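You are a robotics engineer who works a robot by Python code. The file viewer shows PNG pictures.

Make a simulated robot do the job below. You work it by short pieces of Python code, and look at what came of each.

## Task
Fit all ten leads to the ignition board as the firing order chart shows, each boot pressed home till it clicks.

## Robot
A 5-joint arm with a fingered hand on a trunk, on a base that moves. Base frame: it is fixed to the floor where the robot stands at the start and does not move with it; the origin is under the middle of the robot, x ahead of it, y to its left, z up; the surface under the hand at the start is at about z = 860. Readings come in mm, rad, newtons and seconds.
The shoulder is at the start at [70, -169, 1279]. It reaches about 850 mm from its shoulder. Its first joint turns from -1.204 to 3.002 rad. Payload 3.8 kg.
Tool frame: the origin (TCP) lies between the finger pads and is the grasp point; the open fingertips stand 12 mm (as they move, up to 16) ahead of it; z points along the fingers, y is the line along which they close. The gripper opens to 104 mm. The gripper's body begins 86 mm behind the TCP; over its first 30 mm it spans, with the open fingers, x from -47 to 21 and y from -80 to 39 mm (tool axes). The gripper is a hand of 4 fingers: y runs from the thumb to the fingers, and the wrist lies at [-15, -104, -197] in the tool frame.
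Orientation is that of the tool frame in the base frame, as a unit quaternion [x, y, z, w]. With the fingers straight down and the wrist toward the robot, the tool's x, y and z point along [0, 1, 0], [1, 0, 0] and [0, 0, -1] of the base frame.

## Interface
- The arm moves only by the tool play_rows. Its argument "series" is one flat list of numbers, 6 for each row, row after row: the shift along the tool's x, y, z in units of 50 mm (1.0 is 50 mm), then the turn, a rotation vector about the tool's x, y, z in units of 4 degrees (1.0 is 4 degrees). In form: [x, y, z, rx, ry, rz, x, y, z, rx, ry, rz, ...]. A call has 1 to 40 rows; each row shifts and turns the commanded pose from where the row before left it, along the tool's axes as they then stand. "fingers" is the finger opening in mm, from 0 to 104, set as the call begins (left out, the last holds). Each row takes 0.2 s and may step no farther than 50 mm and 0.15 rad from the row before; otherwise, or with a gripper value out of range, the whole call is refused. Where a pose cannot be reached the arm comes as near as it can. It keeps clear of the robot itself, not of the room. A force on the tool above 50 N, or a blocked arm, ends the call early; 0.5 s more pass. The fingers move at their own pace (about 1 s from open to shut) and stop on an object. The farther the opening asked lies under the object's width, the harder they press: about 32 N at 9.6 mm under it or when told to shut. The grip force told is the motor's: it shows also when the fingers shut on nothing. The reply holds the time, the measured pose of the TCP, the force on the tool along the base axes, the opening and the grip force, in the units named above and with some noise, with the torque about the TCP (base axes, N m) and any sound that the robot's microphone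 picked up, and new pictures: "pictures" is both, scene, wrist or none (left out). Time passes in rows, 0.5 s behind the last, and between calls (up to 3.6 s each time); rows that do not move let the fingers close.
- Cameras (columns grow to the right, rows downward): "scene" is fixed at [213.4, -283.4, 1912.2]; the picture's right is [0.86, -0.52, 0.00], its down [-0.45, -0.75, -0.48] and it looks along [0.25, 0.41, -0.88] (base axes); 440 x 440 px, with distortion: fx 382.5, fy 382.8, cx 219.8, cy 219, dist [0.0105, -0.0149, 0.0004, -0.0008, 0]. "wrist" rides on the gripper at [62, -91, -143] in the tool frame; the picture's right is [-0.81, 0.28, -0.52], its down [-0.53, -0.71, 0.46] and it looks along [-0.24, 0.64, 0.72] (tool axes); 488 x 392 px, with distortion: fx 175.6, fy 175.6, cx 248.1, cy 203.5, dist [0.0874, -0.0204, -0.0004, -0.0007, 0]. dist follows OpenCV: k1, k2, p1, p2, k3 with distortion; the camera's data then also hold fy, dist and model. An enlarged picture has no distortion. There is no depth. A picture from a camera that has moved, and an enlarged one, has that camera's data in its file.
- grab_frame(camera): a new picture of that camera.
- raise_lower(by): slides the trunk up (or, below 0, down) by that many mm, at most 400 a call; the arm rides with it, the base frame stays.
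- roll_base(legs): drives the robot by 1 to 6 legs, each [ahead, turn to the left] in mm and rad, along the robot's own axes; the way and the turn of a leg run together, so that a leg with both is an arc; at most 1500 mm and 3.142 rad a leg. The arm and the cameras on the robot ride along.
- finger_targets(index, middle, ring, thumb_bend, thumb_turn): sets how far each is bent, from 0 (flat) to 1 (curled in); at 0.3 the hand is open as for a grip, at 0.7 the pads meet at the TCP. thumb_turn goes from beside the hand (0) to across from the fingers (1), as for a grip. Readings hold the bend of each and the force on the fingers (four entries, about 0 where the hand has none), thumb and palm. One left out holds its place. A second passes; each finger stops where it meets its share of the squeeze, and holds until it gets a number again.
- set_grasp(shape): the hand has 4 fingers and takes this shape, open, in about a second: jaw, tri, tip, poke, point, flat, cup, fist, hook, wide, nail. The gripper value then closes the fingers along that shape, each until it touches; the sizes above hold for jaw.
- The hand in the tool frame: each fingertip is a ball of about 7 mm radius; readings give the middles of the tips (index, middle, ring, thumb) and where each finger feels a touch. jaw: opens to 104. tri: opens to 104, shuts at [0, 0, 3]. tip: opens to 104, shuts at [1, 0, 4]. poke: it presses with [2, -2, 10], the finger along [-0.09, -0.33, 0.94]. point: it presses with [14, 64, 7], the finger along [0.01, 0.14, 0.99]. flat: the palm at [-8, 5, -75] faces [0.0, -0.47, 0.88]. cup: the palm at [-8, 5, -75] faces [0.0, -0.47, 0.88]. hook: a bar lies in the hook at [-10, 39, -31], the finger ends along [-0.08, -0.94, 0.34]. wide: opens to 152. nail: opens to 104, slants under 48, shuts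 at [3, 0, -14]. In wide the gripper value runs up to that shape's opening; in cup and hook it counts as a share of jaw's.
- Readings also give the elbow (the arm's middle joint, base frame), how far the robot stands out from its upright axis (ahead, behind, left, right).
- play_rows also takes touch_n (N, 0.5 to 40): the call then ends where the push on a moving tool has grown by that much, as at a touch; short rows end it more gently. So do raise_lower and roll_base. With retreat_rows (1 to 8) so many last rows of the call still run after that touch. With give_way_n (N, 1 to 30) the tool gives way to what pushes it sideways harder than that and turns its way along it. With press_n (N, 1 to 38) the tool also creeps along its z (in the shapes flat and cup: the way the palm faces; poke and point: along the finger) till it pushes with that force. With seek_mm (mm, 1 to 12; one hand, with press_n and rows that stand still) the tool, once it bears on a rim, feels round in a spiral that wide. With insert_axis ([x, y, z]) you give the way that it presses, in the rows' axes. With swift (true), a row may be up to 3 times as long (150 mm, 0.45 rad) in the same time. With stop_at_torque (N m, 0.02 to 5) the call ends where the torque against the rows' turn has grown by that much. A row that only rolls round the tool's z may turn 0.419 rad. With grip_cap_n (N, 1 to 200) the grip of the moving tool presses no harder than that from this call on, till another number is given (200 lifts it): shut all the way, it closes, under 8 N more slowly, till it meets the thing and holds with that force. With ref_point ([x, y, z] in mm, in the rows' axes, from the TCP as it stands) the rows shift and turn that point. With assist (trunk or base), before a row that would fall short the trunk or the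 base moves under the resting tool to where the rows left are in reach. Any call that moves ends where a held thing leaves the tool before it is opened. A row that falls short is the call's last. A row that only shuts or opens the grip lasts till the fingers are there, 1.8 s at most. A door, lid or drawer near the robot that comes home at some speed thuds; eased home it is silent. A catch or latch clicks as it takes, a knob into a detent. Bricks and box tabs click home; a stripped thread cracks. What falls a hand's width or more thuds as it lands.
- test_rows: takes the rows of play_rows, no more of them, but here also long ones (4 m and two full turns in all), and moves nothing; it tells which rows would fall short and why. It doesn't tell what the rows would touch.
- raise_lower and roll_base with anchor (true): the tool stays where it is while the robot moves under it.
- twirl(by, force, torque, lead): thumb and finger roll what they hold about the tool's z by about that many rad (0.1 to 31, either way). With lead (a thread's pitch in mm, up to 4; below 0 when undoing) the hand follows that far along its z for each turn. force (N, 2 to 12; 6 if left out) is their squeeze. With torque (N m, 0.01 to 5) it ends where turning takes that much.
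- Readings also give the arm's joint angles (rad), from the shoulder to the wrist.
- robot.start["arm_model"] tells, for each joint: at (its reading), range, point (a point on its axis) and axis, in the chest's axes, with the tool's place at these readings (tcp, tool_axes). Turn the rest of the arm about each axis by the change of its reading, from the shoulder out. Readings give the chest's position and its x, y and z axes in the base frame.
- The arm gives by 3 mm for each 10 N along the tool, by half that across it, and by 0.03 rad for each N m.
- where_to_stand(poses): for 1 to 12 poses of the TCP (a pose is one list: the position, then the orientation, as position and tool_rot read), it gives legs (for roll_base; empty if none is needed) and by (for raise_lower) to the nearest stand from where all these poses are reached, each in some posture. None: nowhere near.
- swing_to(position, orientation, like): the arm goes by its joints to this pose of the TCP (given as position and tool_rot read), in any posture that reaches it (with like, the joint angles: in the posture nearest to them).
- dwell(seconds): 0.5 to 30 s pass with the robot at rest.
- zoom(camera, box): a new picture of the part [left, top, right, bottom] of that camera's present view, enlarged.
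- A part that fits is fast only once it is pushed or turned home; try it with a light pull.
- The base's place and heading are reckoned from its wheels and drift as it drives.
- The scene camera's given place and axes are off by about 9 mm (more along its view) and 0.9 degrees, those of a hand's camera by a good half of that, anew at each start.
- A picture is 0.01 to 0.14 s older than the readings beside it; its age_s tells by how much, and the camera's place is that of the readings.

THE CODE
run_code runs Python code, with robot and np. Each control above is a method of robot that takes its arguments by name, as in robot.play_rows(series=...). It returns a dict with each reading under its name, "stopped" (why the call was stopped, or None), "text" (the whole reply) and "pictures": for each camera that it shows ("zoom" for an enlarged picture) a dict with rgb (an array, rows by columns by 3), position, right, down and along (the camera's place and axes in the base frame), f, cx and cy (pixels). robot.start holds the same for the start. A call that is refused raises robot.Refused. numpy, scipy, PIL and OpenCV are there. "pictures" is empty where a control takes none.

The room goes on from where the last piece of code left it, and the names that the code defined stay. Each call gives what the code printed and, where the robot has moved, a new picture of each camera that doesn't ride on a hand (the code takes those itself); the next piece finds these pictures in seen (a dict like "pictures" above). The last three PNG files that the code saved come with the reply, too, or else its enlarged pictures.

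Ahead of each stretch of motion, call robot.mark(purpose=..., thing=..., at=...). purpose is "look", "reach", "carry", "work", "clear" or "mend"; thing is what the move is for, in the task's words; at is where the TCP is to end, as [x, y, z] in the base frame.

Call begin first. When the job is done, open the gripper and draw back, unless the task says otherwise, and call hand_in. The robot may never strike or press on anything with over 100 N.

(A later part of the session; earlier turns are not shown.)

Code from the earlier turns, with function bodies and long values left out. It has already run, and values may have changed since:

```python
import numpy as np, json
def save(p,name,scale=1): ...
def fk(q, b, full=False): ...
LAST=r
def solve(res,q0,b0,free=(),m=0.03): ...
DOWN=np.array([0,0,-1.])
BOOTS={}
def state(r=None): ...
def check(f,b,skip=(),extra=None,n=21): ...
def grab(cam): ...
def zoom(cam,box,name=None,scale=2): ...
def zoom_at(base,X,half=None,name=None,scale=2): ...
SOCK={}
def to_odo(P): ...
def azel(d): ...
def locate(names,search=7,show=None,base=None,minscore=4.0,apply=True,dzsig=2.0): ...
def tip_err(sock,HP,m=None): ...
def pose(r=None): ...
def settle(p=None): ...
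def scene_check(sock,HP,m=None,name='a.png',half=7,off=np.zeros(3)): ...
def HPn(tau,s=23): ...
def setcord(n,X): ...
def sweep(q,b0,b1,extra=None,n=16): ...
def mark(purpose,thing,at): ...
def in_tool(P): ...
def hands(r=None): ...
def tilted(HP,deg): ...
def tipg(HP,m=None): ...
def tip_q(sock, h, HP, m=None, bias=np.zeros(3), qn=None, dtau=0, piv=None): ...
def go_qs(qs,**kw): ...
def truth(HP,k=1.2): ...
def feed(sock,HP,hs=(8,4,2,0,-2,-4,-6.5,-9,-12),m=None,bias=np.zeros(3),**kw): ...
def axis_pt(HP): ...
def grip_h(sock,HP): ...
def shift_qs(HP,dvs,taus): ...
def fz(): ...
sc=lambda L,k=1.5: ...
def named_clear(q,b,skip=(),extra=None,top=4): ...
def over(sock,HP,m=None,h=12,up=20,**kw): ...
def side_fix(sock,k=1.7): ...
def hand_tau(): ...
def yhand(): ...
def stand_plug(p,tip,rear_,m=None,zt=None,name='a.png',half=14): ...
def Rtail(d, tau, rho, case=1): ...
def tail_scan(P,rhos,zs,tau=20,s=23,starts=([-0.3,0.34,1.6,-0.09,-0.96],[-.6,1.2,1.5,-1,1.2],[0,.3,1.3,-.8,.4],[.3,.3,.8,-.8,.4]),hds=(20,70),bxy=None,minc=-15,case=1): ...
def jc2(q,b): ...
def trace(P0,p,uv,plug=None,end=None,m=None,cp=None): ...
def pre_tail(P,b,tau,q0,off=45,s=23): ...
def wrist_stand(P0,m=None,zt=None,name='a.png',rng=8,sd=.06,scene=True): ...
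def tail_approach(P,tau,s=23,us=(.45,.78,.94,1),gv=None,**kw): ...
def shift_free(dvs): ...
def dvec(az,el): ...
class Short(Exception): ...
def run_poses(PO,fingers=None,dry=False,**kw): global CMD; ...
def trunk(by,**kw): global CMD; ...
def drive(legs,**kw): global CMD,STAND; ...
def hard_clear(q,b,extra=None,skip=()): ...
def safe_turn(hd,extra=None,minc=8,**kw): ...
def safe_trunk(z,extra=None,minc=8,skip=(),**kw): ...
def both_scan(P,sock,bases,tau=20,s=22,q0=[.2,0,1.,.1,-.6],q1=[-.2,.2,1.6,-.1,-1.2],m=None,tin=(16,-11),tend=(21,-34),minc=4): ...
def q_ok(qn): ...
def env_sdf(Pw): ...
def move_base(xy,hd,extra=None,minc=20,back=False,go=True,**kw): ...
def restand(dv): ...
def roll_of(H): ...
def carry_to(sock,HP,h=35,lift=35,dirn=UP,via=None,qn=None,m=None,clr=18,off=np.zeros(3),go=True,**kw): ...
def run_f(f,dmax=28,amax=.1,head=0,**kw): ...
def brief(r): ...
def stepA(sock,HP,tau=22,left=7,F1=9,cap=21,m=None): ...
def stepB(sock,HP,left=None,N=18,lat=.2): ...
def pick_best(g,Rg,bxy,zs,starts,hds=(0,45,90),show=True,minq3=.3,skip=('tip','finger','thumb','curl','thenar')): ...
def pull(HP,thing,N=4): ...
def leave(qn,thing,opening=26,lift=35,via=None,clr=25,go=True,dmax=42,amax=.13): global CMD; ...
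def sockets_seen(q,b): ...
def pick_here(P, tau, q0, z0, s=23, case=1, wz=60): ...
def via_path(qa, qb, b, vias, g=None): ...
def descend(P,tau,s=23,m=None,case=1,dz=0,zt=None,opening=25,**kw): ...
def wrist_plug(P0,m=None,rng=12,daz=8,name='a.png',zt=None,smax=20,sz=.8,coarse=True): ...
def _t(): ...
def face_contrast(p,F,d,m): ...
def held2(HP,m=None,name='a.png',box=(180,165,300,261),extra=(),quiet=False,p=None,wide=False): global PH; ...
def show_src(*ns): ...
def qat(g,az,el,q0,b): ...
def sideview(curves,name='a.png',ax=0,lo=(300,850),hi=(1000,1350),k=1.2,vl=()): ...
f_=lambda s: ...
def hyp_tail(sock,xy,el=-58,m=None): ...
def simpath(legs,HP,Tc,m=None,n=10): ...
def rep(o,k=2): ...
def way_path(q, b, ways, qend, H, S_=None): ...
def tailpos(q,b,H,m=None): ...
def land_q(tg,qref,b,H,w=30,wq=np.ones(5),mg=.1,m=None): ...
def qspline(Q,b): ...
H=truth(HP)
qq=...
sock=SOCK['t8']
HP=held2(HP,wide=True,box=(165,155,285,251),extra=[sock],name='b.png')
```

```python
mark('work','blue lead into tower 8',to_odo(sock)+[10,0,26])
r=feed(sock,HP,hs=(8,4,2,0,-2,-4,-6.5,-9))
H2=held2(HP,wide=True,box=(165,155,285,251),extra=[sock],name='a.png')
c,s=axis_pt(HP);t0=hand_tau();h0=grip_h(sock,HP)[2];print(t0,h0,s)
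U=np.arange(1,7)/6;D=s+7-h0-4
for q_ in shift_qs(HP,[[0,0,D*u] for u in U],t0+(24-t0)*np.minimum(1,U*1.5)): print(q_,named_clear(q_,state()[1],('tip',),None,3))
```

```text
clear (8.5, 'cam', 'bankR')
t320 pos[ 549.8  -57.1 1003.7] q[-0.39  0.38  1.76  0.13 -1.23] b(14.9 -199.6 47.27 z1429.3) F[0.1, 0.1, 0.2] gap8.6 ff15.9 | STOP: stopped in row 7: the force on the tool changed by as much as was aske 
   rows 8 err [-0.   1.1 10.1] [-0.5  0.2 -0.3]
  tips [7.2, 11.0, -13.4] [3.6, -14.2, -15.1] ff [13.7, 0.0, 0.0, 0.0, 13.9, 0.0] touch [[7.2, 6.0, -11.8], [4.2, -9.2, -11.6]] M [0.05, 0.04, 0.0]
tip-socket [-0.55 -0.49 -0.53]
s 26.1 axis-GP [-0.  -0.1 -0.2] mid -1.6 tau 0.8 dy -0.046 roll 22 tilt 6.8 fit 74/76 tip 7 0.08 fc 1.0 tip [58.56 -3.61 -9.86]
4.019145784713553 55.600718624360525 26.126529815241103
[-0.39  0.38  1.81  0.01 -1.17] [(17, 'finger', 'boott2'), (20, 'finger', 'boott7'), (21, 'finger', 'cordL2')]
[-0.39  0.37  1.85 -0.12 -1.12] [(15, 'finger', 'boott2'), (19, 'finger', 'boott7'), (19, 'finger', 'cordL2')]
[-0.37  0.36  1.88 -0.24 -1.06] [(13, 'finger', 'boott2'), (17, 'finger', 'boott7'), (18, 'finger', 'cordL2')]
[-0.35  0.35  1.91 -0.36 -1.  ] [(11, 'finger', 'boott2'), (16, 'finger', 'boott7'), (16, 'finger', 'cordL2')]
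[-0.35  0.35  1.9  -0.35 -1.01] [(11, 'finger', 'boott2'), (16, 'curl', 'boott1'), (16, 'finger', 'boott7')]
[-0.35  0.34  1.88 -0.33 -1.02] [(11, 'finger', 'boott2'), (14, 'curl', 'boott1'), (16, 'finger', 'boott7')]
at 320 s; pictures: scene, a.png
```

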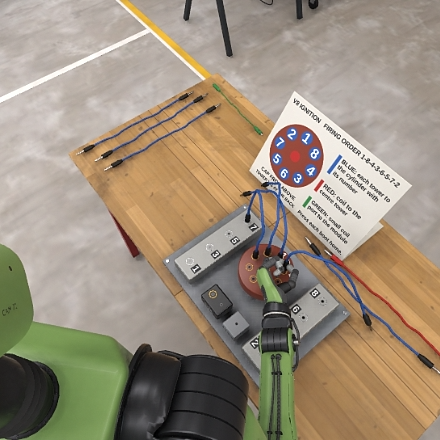

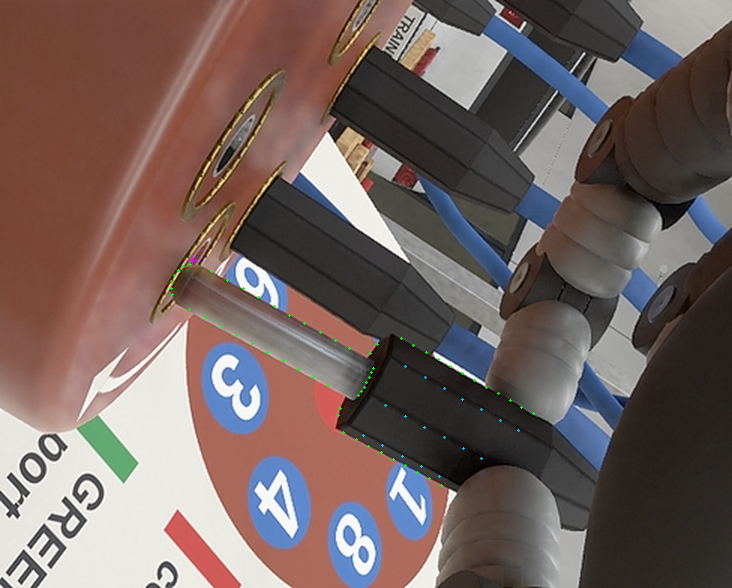

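```python
show_src('truth','scene_check','tip_err','side_fix','grip_h','axis_pt','hand_tau','fz')
S1=grab('scene');ps=zoom_at(S1,sock+[0,0,10],9,'a.png',2)
w=grab('wrist');pw=zoom_at(w,sock+[0,0,12],41,'b.png',2)
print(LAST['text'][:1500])
print(tip_err(sock,H2),tip_err(sock,truth(H2)))
```

```text
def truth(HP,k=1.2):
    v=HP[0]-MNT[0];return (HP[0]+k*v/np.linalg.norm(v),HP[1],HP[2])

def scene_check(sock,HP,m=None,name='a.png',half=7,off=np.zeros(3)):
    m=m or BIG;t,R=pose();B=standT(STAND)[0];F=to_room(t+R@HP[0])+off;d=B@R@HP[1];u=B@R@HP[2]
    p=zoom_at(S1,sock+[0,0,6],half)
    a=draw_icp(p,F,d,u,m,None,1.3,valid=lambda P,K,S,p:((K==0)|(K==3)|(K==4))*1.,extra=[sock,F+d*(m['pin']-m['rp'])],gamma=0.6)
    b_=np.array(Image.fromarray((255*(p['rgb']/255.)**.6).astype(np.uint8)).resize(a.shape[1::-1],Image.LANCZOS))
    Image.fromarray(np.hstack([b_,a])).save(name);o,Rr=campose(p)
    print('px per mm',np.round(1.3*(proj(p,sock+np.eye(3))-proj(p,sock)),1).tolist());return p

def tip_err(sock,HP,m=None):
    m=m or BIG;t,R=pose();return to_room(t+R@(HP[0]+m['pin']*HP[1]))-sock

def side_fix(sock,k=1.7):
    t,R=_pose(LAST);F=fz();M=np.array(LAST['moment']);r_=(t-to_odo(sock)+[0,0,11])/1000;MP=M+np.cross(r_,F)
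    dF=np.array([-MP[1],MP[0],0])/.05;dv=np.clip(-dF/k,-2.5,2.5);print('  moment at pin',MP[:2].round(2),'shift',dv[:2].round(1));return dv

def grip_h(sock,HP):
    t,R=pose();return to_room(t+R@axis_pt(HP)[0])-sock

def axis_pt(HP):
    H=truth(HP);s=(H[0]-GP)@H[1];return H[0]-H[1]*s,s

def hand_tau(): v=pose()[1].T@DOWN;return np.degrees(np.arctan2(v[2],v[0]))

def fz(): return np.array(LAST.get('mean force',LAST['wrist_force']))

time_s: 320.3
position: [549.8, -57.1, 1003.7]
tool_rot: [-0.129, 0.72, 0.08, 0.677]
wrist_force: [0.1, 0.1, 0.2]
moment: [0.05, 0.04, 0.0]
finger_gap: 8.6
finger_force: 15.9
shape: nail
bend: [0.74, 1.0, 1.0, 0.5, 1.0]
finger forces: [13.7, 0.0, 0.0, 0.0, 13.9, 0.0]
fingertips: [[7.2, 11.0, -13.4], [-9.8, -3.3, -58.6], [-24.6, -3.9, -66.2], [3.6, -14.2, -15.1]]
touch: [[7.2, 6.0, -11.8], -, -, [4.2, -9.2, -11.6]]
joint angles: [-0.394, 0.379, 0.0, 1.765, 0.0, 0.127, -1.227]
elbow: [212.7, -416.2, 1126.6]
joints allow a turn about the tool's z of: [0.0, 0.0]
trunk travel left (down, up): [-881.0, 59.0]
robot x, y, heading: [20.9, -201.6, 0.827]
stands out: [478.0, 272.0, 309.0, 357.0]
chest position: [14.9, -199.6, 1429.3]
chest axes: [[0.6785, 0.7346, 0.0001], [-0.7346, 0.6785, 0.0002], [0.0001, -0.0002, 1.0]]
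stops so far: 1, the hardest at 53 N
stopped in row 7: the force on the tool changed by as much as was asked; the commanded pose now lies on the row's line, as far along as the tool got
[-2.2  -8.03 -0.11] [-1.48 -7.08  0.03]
at 320 s; pictures: a.png, b.png
```

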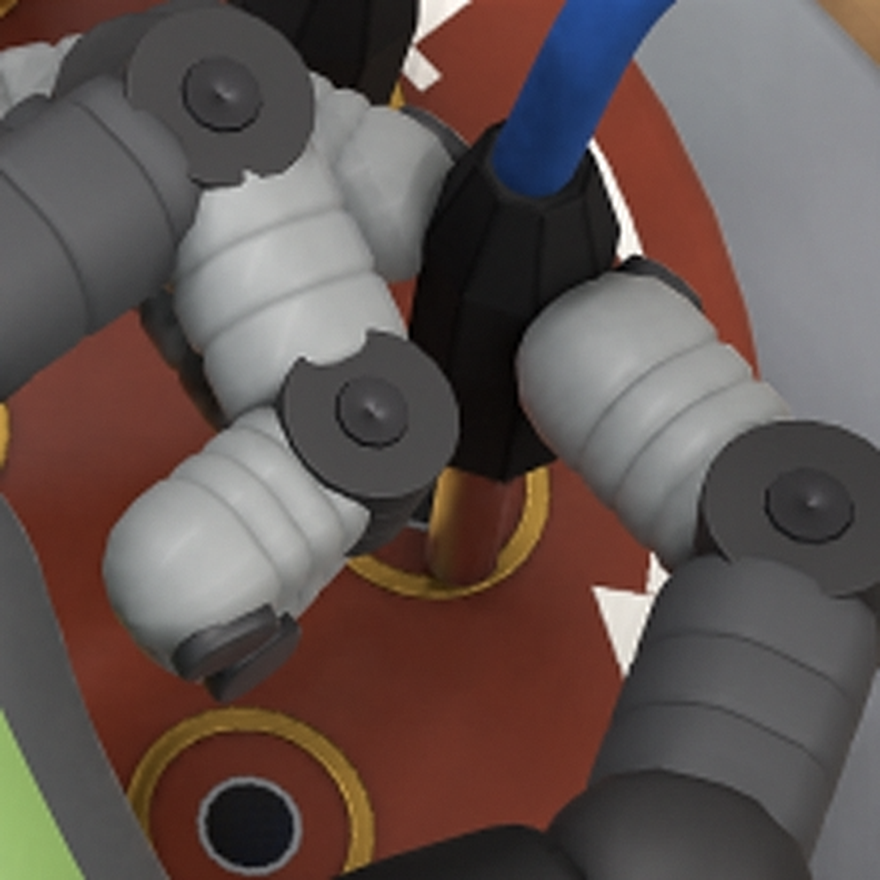

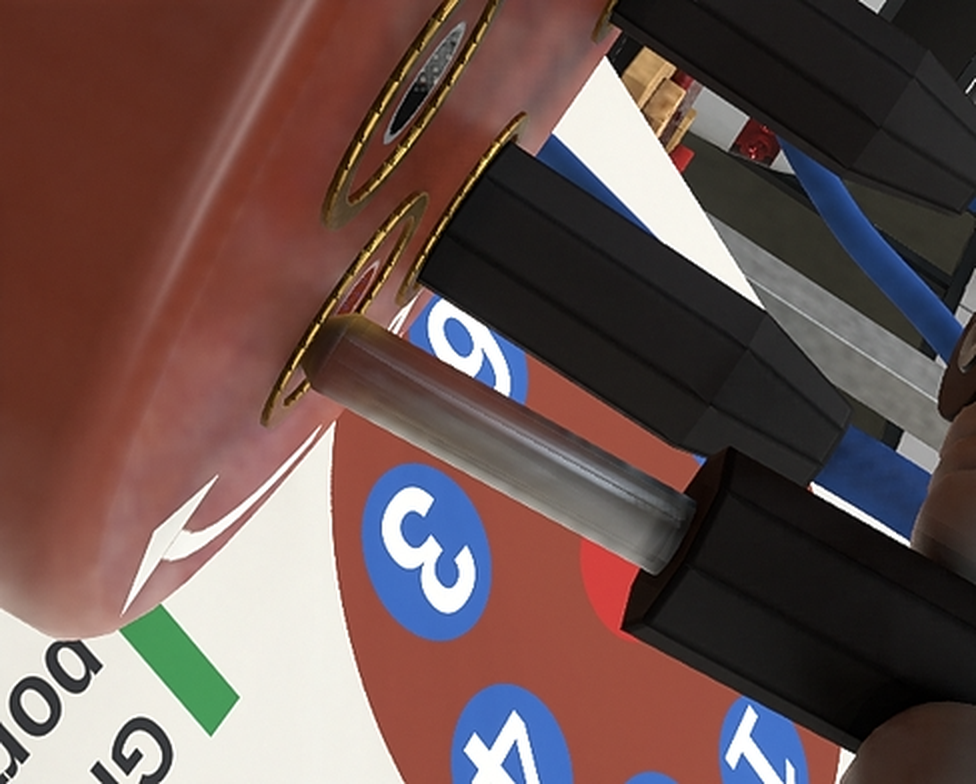

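```python
HP=H2
def tq(sock,h,HP,dt=0,bias=np.zeros(3),qn=None,m=None):
    # as tip_q, with the hand leaned dt degrees more than the upright plug asks
    q,b=state();t,R=pose();tm,Rm=fk(q,b);dR=R@Rm.T;off=t-tm;tg=to_odo(sock+bias)+[0,0,h];g=tipg(HP,m);v=tilted(HP,dt)
    qq,_,e=solve(lambda t_,R_:np.r_[t_+off+dR@R_@g-tg,200*(dR@R_@v-DOWN)],q if qn is None else qn,b);return qq
H=truth(HP);e0=tip_err(sock,H);print(tilted(H,4),H[1])
q1=shift_qs(HP,[[0,0,3.5]],[hand_tau()])[0];q2=tq(sock,4,H,4,e0*[.4,.4,0]);q3=tq(sock,4,H,4)
print([named_clear(x,state()[1],(),None,2) for x in(q1,q2,q3)])
mark('mend','blue lead into tower 8',fk(q3,state()[1])[0])
go_qs([q1,q2,q3,q3]);settle()
HP=held2(HP,wide=True,box=(165,155,285,251),extra=[sock],name='a.png');print(tip_err(sock,truth(HP)))
S1=grab('scene');scene_check(sock,truth(HP),name='b.png');
```

```text
[ 1.   -0.05  0.08] [ 1.   -0.05  0.01]
[[(15, 'tip', 'boott1'), (18, 'tip', 'cordL1')], [(13, 'cam', 'bankR'), (16, 'tip', 'boott1')], [(13, 'cam', 'bankR'), (15, 'tip', 'boott1')]]
t322 pos[ 554.2  -55.2 1006.7] q[-0.38  0.39  1.73  0.21 -1.12] b(15.0 -199.7 47.27 z1429.3) F[-0.2, 0.4, -1.9] gap8.6 ff15.7  
   rows 4 err [ 0.3  0.2 -1.1] [-0.2 -0.1  0. ]
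s 26.1 axis-GP [0.  0.3 0.3] mid -1.6 tau 1.8 dy -0.047 roll 22 tilt 3.0 fit 74/77 tip 7 0.07 fc 1.0 tip [58.51 -3.3  -8.45]
[2.08 2.09 3.27]
px per mm [[6.3, -3.7], [-4.4, -6.2], [1.1, -2.8]]
at 322 s; pictures: scene, a.png, b.png
```

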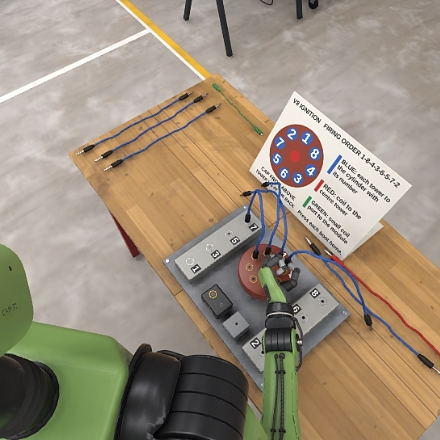

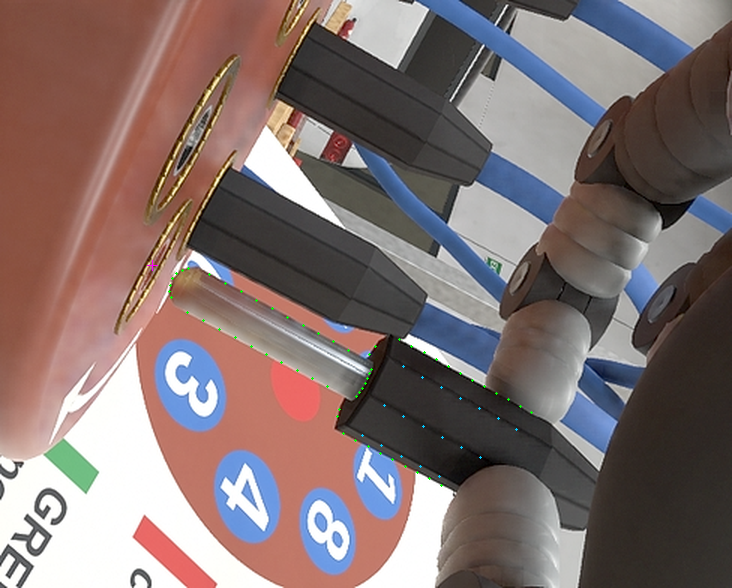

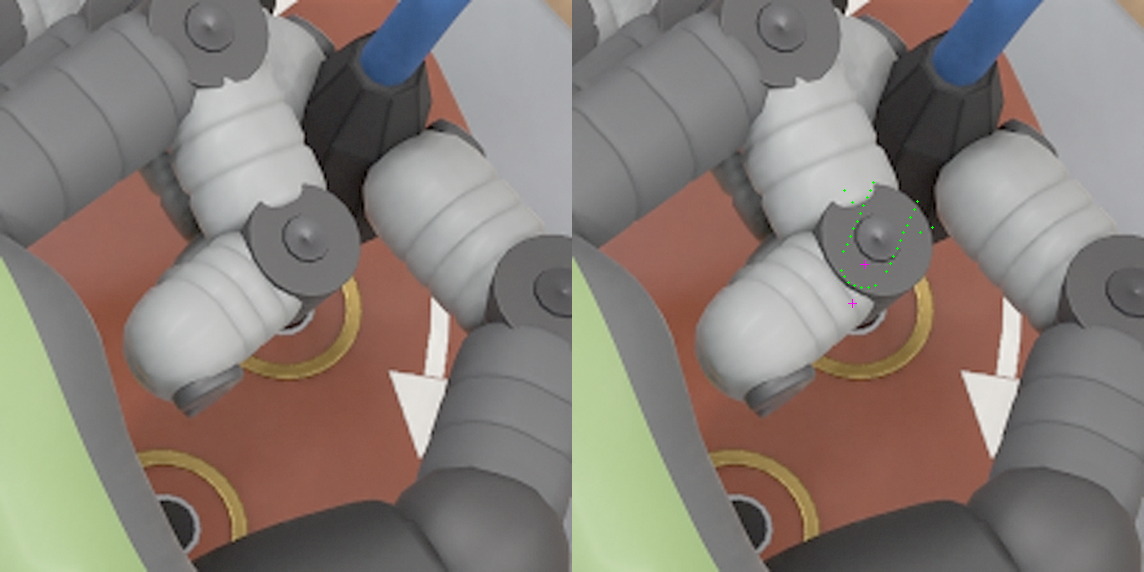

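```python
Es=[];Hs=[]
for i in range(4):
    Hh=held2(HP,box=(165,155,285,251),name=None);Es.append(tip_err(sock,truth(Hh)));Hs.append(Hh);print(Es[-1],tip_err(sock,truth(H2)))
print(np.mean(Es,0))
```

```text
s 26.1 axis-GP [0.  0.4 0.3] mid -1.6 tau 1.8 dy -0.047 roll 21 tilt 2.9 fit 72/77 tip 7 0.08 fc 1.0 tip [58.5  -3.25 -8.38]
[2.12 2.16 3.28] [0.85 1.32 3.32]
s 26.1 axis-GP [0.  0.3 0.3] mid -1.6 tau 1.8 dy -0.047 roll 21 tilt 2.9 fit 73/76 tip 7 0.07 fc 1.0 tip [58.51 -3.29 -8.44]
[2.08 2.1  3.27] [0.85 1.32 3.32]
s 26.1 axis-GP [0.  0.3 0.3] mid -1.6 tau 1.8 dy -0.047 roll 22 tilt 2.9 fit 74/77 tip 7 0.07 fc 1.0 tip [58.51 -3.31 -8.46]
[2.07 2.08 3.27] [0.85 1.32 3.32]
s 26.1 axis-GP [0.  0.3 0.3] mid -1.6 tau 1.8 dy -0.046 roll 21 tilt 2.9 fit 74/77 tip 7 0.07 fc 1.0 tip [58.51 -3.28 -8.43]
[2.09 2.12 3.27] [0.85 1.32 3.32]
[2.09 2.11 3.27]
at 322 s; pictures: 814_zoom.png, 816_zoom.png, 818_zoom.png
```

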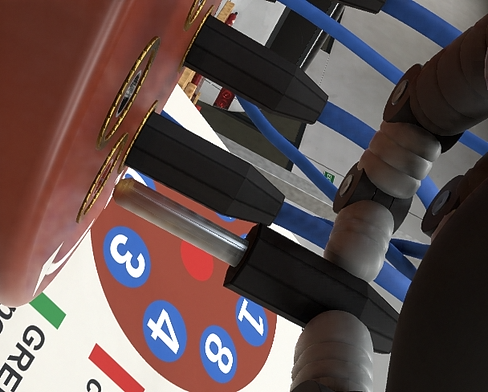

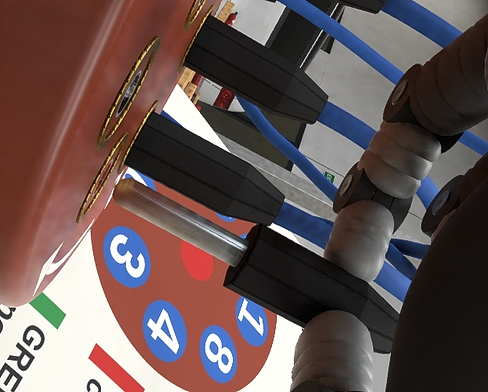

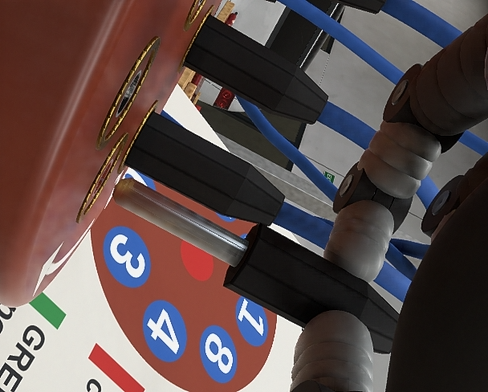

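```python
HP=Hs[-1];H=truth(HP);bias=np.array([1.6,1.0,0]);qs=[];qq=None
for h in (2.5,1,-.5,-2,-4,-6): qq=tq(sock,h,H,3,bias,qq);qs.append(qq)
print(named_clear(qq,state()[1],(),None,3))
mark('work','blue lead into tower 8',to_odo(sock)+[10,0,26])
r=go_qs(qs,touch_n=4);hands();settle();print(tip_err(sock,H))
H2=held2(HP,wide=False,box=(165,155,285,251),extra=[sock],name='a.png')
```

```text
[(3, 'cam', 'bankR'), (8, 'tip', 'boott1'), (12, 'tip', 'cordL1')]
t323 pos[552.3 -57.  998.3] q[-0.38  0.38  1.7   0.24 -1.13] b(15.1 -199.6 47.27 z1429.3) F[0.7, -0.8, -0.3] gap8.6 ff16.1  
   rows 6 err [-1.1 -0.6 -0.3] [-0.2 -0.2  0.3]
  tips [7.2, 11.0, -13.4] [4.9, -14.1, -14.8] ff [13.5, 0.1, 0.0, 0.0, 14.0, 0.0] touch [[8.2, 6.2, -10.4], [4.2, -8.9, -11.1]] M [0.02, 0.02, -0.02]
[ 0.76  1.19 -4.66]
s 26.9 axis-GP [-0.   0.6  0.8] mid -1.5 tau 2.4 dy -0.028 roll 21 tilt 2.6 fit 66/76 tip 5 0.09 fc 0.9 tip [59.29 -2.03 -7.35]
at 323 s; pictures: scene, a.png
```

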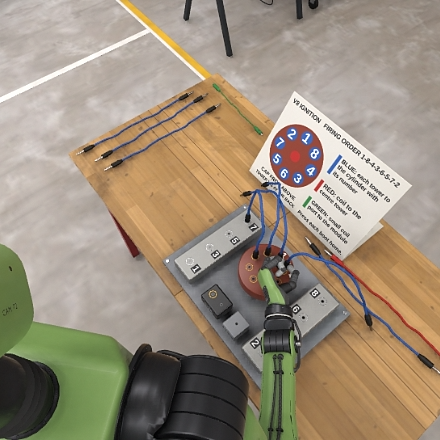

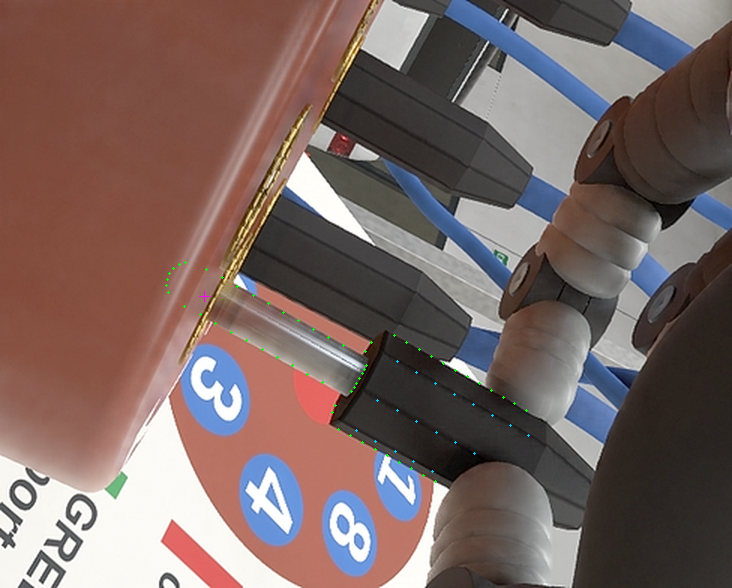

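```python
def stepA2(sock,HP,tau=22,left=7,F1=9,cap=21,bias=np.zeros(3),lead=1.5,minc=2,centre=.8):
    c,s=axis_pt(HP);gh=grip_h(sock,HP);t0=hand_tau();dF=F1-fz()[2];dv=centre*(bias-gh)*[1,1,0];n=6;U=np.arange(1,n+1)/n
    D=np.array([0,0,s+left-gh[2]-.45*dF])-.3*dF*yhand()
    qs=shift_qs(HP,[dv*min(1,2*u)+D*np.array([u*u,u*u,u]) for u in U],t0+(max(tau,t0)-t0)*np.minimum(1,U*lead))
    cl=[hard_clear(q_,state()[1],None,('tip',)) for q_ in qs];print('gh',gh,'clear',cl)
    if min(cl)[0]<minc: raise Short('stepA not clear')
    r=go_qs(qs+[qs[-1]]*2,fingers=0,grip_cap_n=cap);hands();settle();print('  grip pt',grip_h(sock,HP),'s %.1f'%s);side_fix(sock);return r
r=stepA2(sock,HP,tau=22,bias=np.array([.8,.5,0]))
H2=held2(HPn(22,26),wide=True,box=(165,155,285,251),name='a.png')
```

```text
gh [ 3.49  1.82 51.11] clear [(10, 'cam', 'bankR'), (14, 'finger', 'boott2'), (14, 'finger', 'boott2'), (12, 'finger', 'boott2'), (13, 'finger', 'boott2'), (11, 'thenar', 'cap')]
t325 pos[552.2 -59.1 980.3] q[-0.37  0.38  1.84 -0.16 -0.93] b(13.0 -199.6 47.29 z1429.1) F[-1.0, 1.6, 12.5] gap7.1 ff20.7  ['mean force: [0.05, 1.93, 12.32]']
   rows 8 err [-0.3  2.1  7.1] [-0.3 -0.4  0.2]
  tips [3.6, 10.0, -13.6] [2.6, -13.9, -14.2] ff [20.8, 0.0, 0.1, 0.0, 18.2, 0.0] touch [[3.2, 6.5, -11.6], [4.2, -8.6, -11.0]] M [-0.04, 0.08, 0.0]
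  grip pt [ 2.22 -0.09 35.19] s 25.8
  moment at pin [-0.09 -0.06] shift [-0.7  1. ]
s 23.4 axis-GP [-0.2 -0.2  0.6] mid -2.0 tau 18.6 dy -0.048 roll 22 tilt 3.1 fit 52/61 tip 3 0.07 fc 1.0 tip [52.87 -3.74  7.13]
at 325 s; pictures: scene, a.png
```

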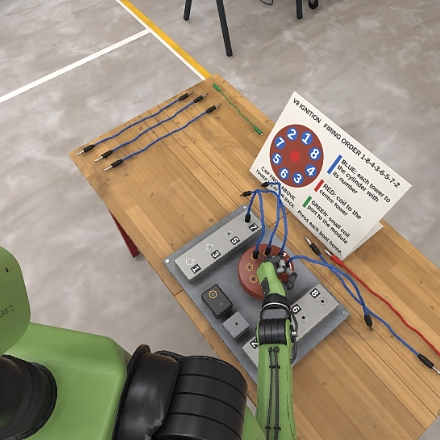

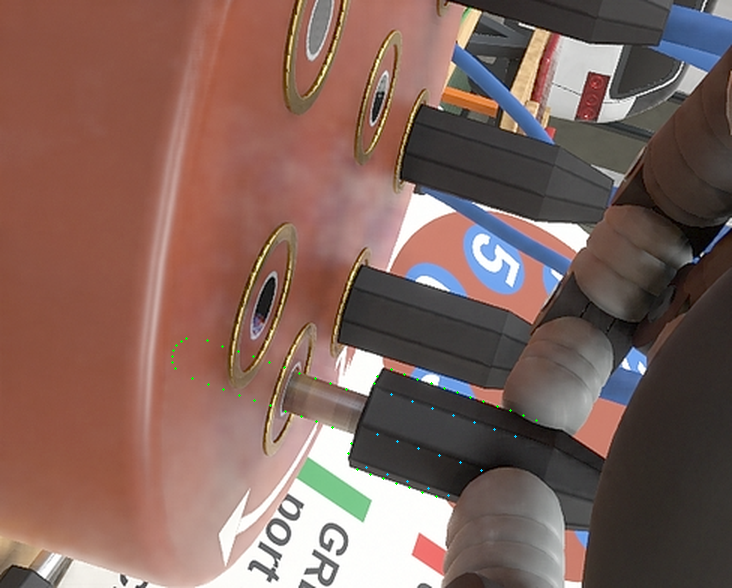

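```python
HP=H2;r=stepB(sock,HP,left=grip_h(sock,HP)[2]-axis_pt(HP)[1])
H2=held2(HP,wide=False,box=(165,155,285,251),name='a.png')
```

```text
moment at pin [-0.09 -0.06] shift [-0.7  1. ]
clear (6, 'thenar', 'cap')
t327 pos[550.  -59.7 968.4] q[-0.36  0.35  1.78 -0.11 -0.95] b(12.5 -199.5 47.28 z1429.0) F[-0.4, 2.2, 15.1] gap7.1 ff20.8  ['mean force: [-1.04, 2.1, 14.86]', 'heard: snap']
   rows 10 err [-2.   1.7 10. ] [-0.6 -0.6  0.3]
  tips [3.6, 10.0, -13.6] [3.6, -12.6, -14.5] ff [20.5, 0.1, 0.1, 0.0, 18.1, 0.0] touch [[2.9, 6.2, -12.0], [4.5, -8.7, -10.9]] M [-0.09, 0.13, -0.03]
  grip pt [ 1.44  0.59 23.04] s 23.5
  moment at pin [-0.12 -0.04] shift [-0.4  1.4]
s 22.6 axis-GP [-0.4  0.2  1.1] mid -1.3 tau 19.6 dy -0.050 roll 22 tilt 2.0 fit 34/55 tip 0 0.08 fc 1.0 tip [51.62 -3.45  8.18]
at 327 s; pictures: scene, a.png
```

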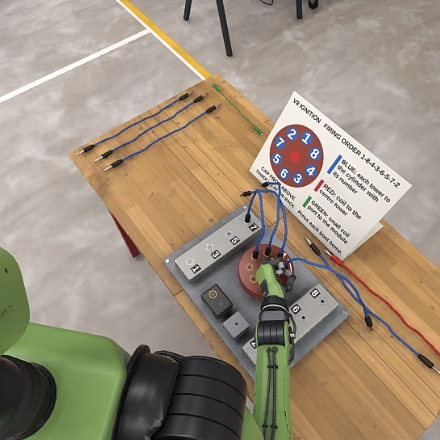

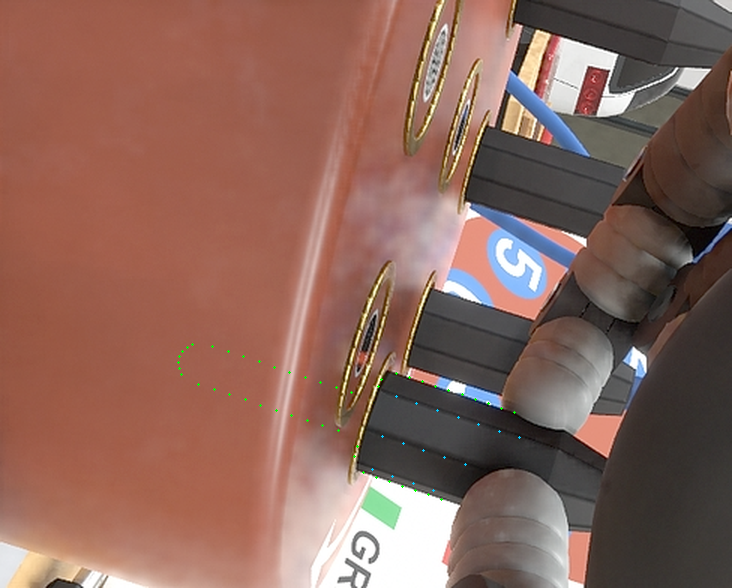

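```python
r=pull(HP,'tower 8 boot');BOOTS['t8']=SOCK['t8']
H2=held2(HP,wide=False,box=(165,155,285,251),name='a.png',quiet=True)
S1=grab('scene');pb=zoom('scene',[280,230,400,350],'b.png',2)
```

```text
t328 pos[550.7 -57.7 969.2] q[-0.36  0.35  1.8  -0.15 -0.96] b(15.7 -201.8 47.26 z1428.1) F[0.5, -2.2, 0.4] gap6.5 ff20.4  ['mean force: [1.12, -2.06, 0.86]']
   rows 6 err [-0.2 -1.1  0.4] [-0.2 -0.2 -0.1]
t330 pos[551.5 -57.4 969.3] q[-0.36  0.35  1.81 -0.15 -0.96] b(16.1 -201.7 47.27 z1428.1) F[-0.7, -2.6, -5.2] gap6.1 ff21.5  ['mean force: [-0.42, -2.62, -4.65]']
   rows 4 err [ 0.2 -0.7 -2.2] [ 0.1 -0.  -0.2]
moved [1.24 0.73 1.19]
at 330 s; pictures: scene, a.png, b.png
```

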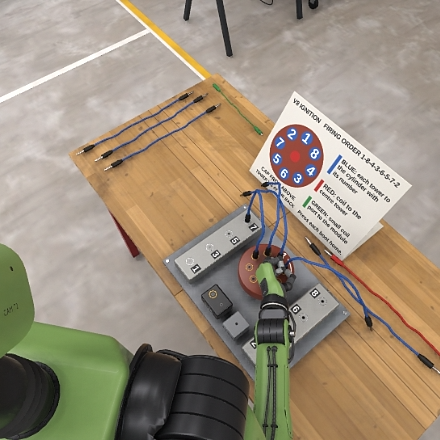

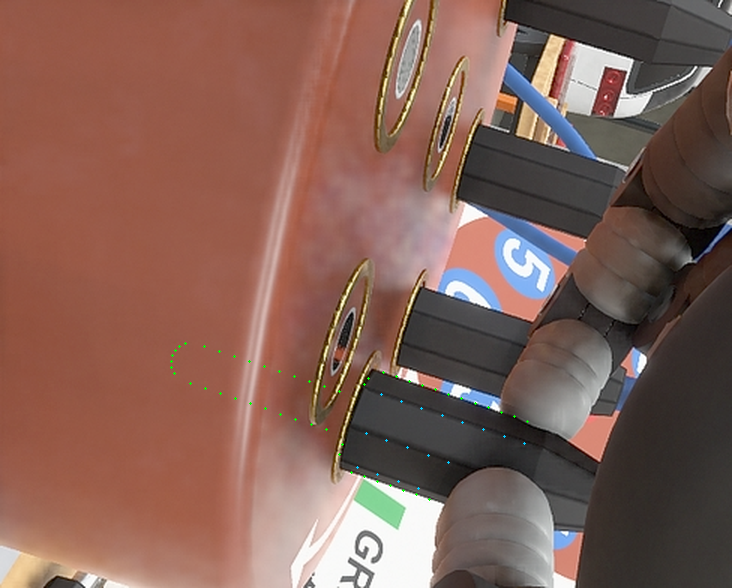

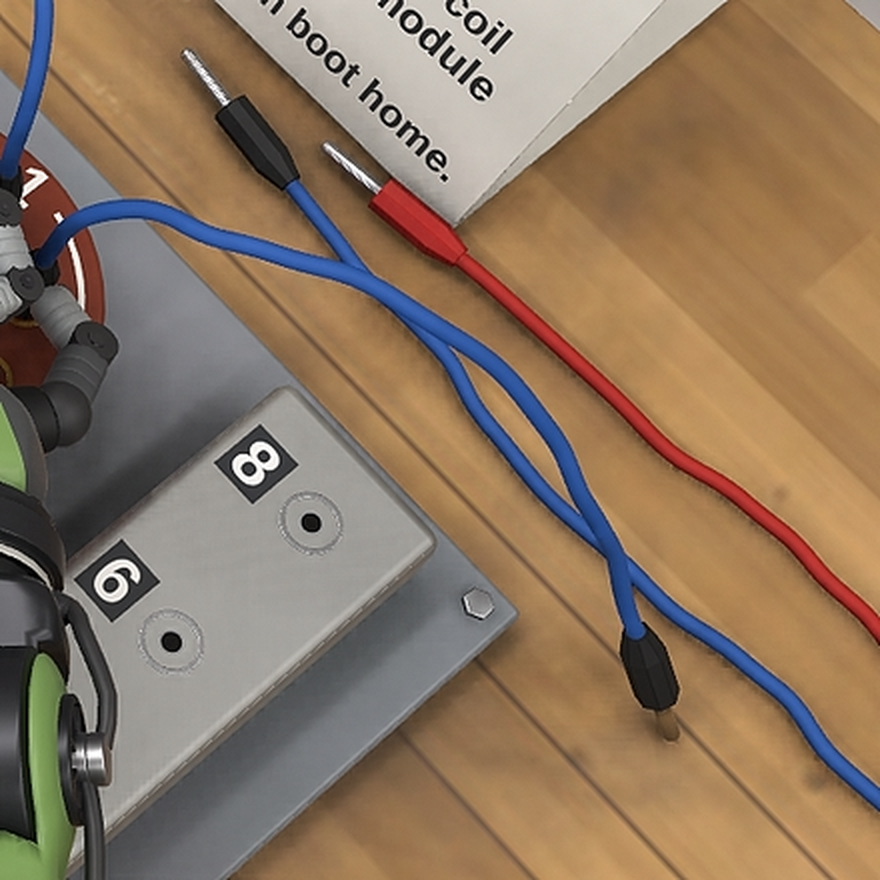

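```python
Pt=stand_plug(pb,sc([669,732],2),sc([633,634],2),name='a.png')
uv=sc([[45,262],[70,222],[130,207],[200,235],[300,262],[400,300],[490,365],[560,445],[595,525],[622,590],[633,634]],2)
X8,T8=trace(SOCK['t8']+[0,0,40],pb,uv,plug=Pt);setcord('L8',X8[:-3])
q,b=state()
both_scan(Pt,SOCK['c8'],[(b[0],b[1],np.degrees(b[2]),z) for z in (1380,1405,1428)],q0=[-0.5,0.6,1.84,-0.44,-1.3],q1=[-.4,.6,1.8,-.1,-1.],minc=-5)
qg,qp=pre_tail(Pt,b,20,[-.74,.94,1.46,.2,-.9])
print(np.round(azel(fk(qg,b)[1][:,2])))
```

```text
face [ 676.54 -273.72  885.34] az -72.6 el -56.5 fit 80/91 0.09
top 1067 rms 1.4
0 (np.float64(16.1), np.float64(-201.7), np.float64(47.273445727965345), 1380) g [-0.58  0.98  1.53 -0.01 -0.88] sv33 (0, 'finger', 'plate') | i [-0.59  0.91  1.62  0.39 -0.59] zaz 29 (12, 'finger', 'bankR')
1 (np.float64(16.1), np.float64(-201.7), np.float64(47.273445727965345), 1405) g [-0.5   0.86  1.44  0.   -0.99] sv42 (-2, 'finger', 'plate') | i [-0.54  0.79  1.59  0.32 -0.65] zaz 23 (12, 'finger', 'bankR')
2 (np.float64(16.1), np.float64(-201.7), np.float64(47.273445727965345), 1428) g [-0.44  0.77  1.35  0.04 -1.08] sv48 (-3, 'finger', 'plate') | i [-0.5   0.7   1.54  0.3  -0.71] zaz 19 (12, 'finger', 'bankR')
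grasp [-0.44  0.77  1.37  0.01 -1.06] 0.0 [(-3, 'finger', 'plate'), (7, 'curl', 'cordL8'), (13, 'finger', 'table')] pre [-0.61  0.86  1.53  0.   -0.99] 0.0 [(9, 'finger', 'plate'), (25, 'finger', 'table')]
[  2. -15.]
at 330 s; pictures: a.png
```

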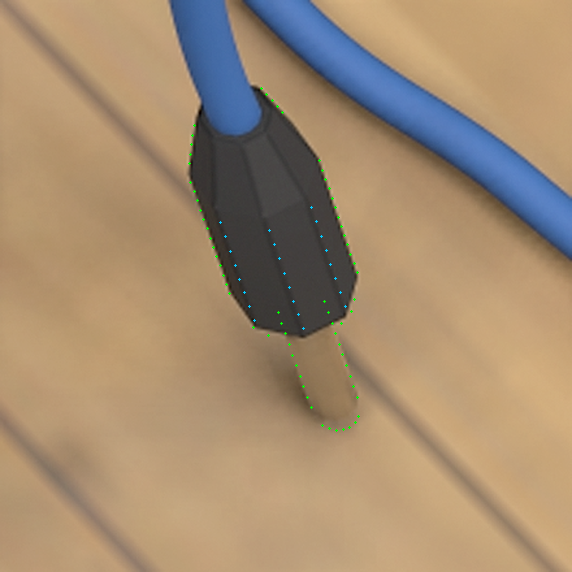

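```python
oo=both_scan(Pt,SOCK['c8'],[(b[0],b[1],hd,z) for hd in (47.27,52,56,60) for z in (1310,1340,1370,1400,1428)],q0=[-0.7,1.1,1.5,0.2,-.8],q1=[-.6,.9,1.6,.4,-.6],tau=22,minc=0)
show_src('hand_spheres','body')
```

```text
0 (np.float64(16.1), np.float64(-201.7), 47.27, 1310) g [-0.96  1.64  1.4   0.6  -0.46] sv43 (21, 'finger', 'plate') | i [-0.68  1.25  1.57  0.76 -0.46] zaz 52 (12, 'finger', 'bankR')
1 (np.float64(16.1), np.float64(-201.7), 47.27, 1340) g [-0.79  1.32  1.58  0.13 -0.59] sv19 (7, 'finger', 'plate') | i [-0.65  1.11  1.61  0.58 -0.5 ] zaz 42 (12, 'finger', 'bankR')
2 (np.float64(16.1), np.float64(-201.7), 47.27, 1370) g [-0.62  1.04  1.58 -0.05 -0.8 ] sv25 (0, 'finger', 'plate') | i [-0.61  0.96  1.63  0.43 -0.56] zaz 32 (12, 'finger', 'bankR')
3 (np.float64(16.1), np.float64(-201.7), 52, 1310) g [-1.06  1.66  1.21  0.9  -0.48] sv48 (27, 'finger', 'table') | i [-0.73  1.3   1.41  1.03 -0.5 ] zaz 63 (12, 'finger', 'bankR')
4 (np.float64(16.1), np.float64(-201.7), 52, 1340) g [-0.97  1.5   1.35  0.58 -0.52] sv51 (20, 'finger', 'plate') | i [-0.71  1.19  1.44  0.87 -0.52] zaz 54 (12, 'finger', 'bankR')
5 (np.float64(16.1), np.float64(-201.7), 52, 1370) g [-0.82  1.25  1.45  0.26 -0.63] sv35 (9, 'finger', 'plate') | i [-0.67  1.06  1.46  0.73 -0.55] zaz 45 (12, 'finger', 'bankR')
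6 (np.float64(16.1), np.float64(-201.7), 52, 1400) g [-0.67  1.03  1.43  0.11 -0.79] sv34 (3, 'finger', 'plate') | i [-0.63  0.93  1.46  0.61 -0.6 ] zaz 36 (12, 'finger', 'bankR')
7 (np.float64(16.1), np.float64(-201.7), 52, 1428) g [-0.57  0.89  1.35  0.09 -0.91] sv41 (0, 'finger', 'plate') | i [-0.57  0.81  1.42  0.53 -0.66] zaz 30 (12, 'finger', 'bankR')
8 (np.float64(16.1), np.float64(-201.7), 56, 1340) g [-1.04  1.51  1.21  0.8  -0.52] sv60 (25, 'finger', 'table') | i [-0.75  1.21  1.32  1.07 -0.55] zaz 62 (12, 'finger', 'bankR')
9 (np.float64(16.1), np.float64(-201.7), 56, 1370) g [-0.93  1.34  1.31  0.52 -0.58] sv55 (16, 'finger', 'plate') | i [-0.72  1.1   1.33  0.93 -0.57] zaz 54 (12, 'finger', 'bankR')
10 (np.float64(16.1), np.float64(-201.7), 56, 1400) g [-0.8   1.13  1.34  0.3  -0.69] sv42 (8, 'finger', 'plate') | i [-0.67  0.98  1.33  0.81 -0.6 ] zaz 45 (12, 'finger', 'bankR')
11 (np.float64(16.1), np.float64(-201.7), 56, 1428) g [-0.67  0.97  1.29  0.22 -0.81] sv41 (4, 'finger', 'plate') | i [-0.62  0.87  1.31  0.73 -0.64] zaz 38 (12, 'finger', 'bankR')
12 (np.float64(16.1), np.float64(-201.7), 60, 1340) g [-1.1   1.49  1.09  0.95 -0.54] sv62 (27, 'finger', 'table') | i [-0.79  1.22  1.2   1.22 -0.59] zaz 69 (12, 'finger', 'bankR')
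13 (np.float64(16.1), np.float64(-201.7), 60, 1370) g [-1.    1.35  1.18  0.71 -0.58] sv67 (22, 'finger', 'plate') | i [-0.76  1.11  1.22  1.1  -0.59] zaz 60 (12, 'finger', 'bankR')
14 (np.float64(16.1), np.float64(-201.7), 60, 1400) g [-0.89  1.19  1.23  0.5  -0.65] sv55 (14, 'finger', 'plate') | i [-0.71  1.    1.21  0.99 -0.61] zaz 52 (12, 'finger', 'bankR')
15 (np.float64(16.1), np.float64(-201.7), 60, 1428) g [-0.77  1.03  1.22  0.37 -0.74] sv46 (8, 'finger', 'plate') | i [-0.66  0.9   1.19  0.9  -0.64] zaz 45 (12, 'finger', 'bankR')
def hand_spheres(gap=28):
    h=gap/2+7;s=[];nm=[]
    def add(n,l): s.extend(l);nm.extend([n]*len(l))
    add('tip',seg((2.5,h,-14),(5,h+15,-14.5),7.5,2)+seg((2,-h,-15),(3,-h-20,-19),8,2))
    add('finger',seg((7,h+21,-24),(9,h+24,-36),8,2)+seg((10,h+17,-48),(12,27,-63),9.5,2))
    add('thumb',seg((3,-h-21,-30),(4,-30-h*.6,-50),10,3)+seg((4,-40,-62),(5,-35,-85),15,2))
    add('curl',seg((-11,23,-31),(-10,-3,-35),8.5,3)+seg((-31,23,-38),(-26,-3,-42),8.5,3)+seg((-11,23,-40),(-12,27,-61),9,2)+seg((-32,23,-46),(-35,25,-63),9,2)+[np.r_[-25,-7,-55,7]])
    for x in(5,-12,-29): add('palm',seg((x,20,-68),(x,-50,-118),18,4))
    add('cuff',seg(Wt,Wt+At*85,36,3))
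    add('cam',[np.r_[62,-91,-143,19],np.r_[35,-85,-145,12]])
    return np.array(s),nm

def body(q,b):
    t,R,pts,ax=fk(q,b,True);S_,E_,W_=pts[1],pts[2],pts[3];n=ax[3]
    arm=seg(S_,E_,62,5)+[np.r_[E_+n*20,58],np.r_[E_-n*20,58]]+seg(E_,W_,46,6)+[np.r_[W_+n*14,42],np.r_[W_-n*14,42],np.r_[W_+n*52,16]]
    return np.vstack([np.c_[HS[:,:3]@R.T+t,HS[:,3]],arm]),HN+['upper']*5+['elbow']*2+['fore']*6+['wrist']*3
at 330 s; pictures: none, as the robot has not moved
```

```python
q,b=state();bg=b.copy();bg[3]=1310
qg,qp=pre_tail(Pt,bg,22,[-0.96,1.64,1.4,0.6,-0.46],off=42)
f=leave(qp,'tower 8 boot',go=False);print(check(f,b,(),None,31),[hard_clear(qp,b+(bg-b)*s) for s in (0,.5,1)],sweep(qp,b,bg))
```

```text
grasp [-0.97  1.65  1.4   0.61 -0.44] 0.0 [(6, 'curl', 'cordL8'), (19, 'tip', 'plate'), (22, 'tip', 'table')] pre [-1.1   1.8   1.19  1.07 -0.48] 7.5 [(27, 'tip', 'cordL8'), (53, 'tip', 'table')]
0.00 [537. -62. 972.]  [-0.36  0.35  1.81 -0.15 -0.96] (2.1, 'curl', 'boott8')
0.20 [507. -79. 991.]  [-0.49  0.41  1.88 -0.01 -0.89] (24.4, 'tip', 'boott8')
0.40 [ 525. -125.  999.]  [-0.58  0.67  1.82  0.22 -0.81] (30.0, 'tip', 'boott8')
0.60 [ 562. -187. 1009.]  [-0.69  1.04  1.67  0.49 -0.71] (38.7, 'tip', 'cordL8')
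0.80 [ 601. -254. 1028.]  [-0.86  1.43  1.46  0.78 -0.6 ] (44.3, 'tip', 'cordL8')
1.00 [ 638. -301. 1050.]  [-1.1   1.8   1.19  1.07 -0.48] (76.9, 'tip', 'cordL8')
(((2.1, 'curl', 'boott8'), np.float64(0.0)), np.float64(0.05)) [(136, 'tip', 'bankR'), (94, 'tip', 'bankR'), (53, 'tip', 'table')] ((26.9, 'tip', 'cordL8'), np.float64(1.0))
at 330 s; pictures: none, as the robot has not moved
```

```python
bg[3]=1320
qg,qp=pre_tail(Pt,bg,22,[-0.96,1.64,1.4,0.6,-0.46],off=38)
f=leave(qp,'tower 8 boot')
mark('reach','free boot of lead 8',fk(qp,bg)[0]);safe_trunk(bg[3]);settle();CMD=pose()
S1=grab('scene');Pt2=wrist_stand(Pt,name='a.png');save(grab('wrist'),'b.png',1.5)
```

```text
grasp [-0.93  1.57  1.46  0.47 -0.46] 0.0 [(6, 'curl', 'cordL8'), (15, 'tip', 'plate'), (21, 'tip', 'table')] pre [-1.1   1.78  1.25  0.97 -0.48] 1.9 [(24, 'tip', 'cordL8'), (49, 'tip', 'table')]
0.00 [537. -62. 972.]  [-0.36  0.35  1.81 -0.15 -0.96] (2.1, 'curl', 'boott8')
0.20 [507. -78. 990.]  [-0.48  0.41  1.89 -0.02 -0.9 ] (24.4, 'tip', 'boott8')
0.40 [ 523. -124.  996.]  [-0.58  0.66  1.83  0.18 -0.81] (29.4, 'tip', 'boott8')
0.60 [ 559. -186. 1005.]  [-0.69  1.02  1.69  0.43 -0.71] (42.7, 'tip', 'cordL8')
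0.80 [ 598. -251. 1020.]  [-0.86  1.41  1.49  0.7  -0.6 ] (41.1, 'tip', 'cordL8')
1.00 [ 635. -299. 1037.]  [-1.1   1.78  1.25  0.97 -0.48] (69.0, 'tip', 'cordL8')
t335 pos[ 635.7 -288.1 1026.4] q[-1.1   1.77  1.25  0.97 -0.49] b(14.7 -200.9 47.27 z1427.7) F[0.2, 0.2, -0.1] gap26.4 ff0.0  
   rows 14 err [-3.9 -0.2 -1.8] [-0.  -0.3  0.2]
trunk (48, 'tip', 'table')
t336 pos[ 637.9 -288.2  918.9] q[-1.1   1.78  1.25  0.97 -0.49] b(14.8 -200.3 47.27 z1320.8) F[-0.8, -0.7, 0.9] gap26.4 ff0.1  
face [ 677.63 -271.9   884.53] az -72.9 el -54.6 fit 75/79 tip 7 0.07 moved [ 1.09  1.82 -0.81]
at 336 s; pictures: scene, a.png, b.png
```

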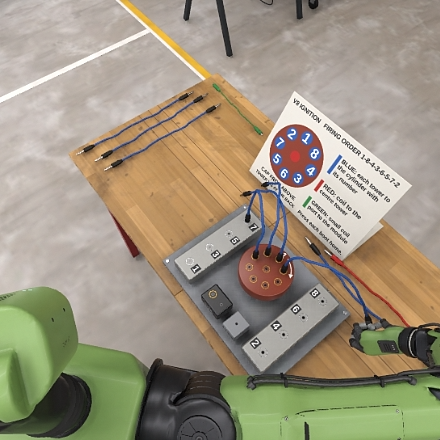

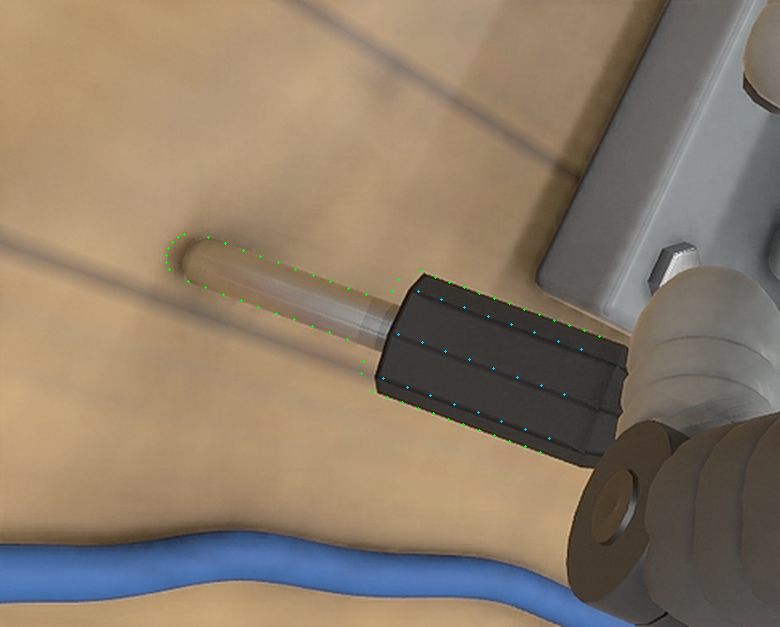

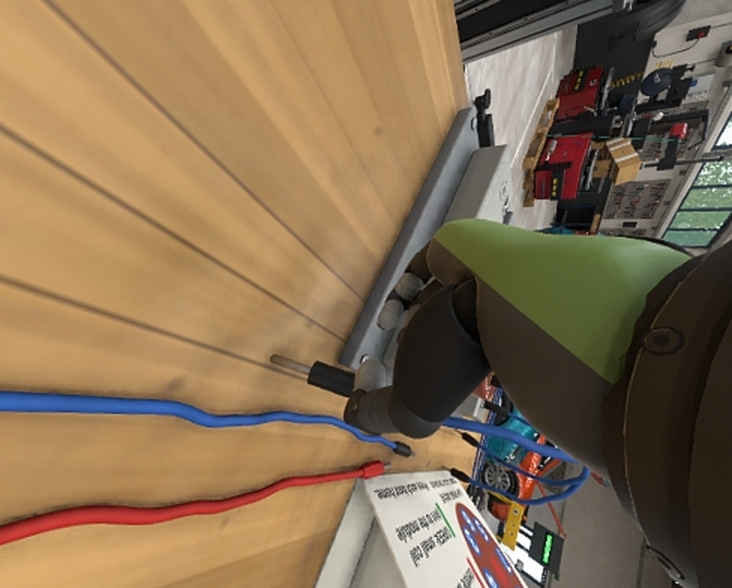

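```python
r=tail_approach(Pt2,22,s=24,touch_n=6);hands()
H=held2(in_tool(Pt2),name='a.png',wide=True)
```

```text
res 0.0 [(2, 'curl', 'cordL8'), (9, 'tip', 'plate'), (17, 'tip', 'table')]
Traceback (most recent call last):
  File "code227", line 1, in <module>
    r=tail_approach(Pt2,22,s=24,touch_n=6);hands()
  File "code146", line 8, in tail_approach
    print('res %.1f'%er,named_clear(qq,b,(),None,3));r=go_qs(qs,**kw);settle();print('dead reckoning',gdesc(in_tool(P)));return r
                                                       ~~~~~^^^^^^^^^
  File "code117", line 14, in go_qs
    return run_poses(PO,**kw)
  File "code159", line 9, in run_poses
    r=did(robot.play_rows(series=ser,**kw))
          ~~~~~~~~~~~~~~~^^^^^^^^^^^^^^^^^
Refused: row 1 steps farther than a row can; nothing moved
at 336 s; pictures: scene
```

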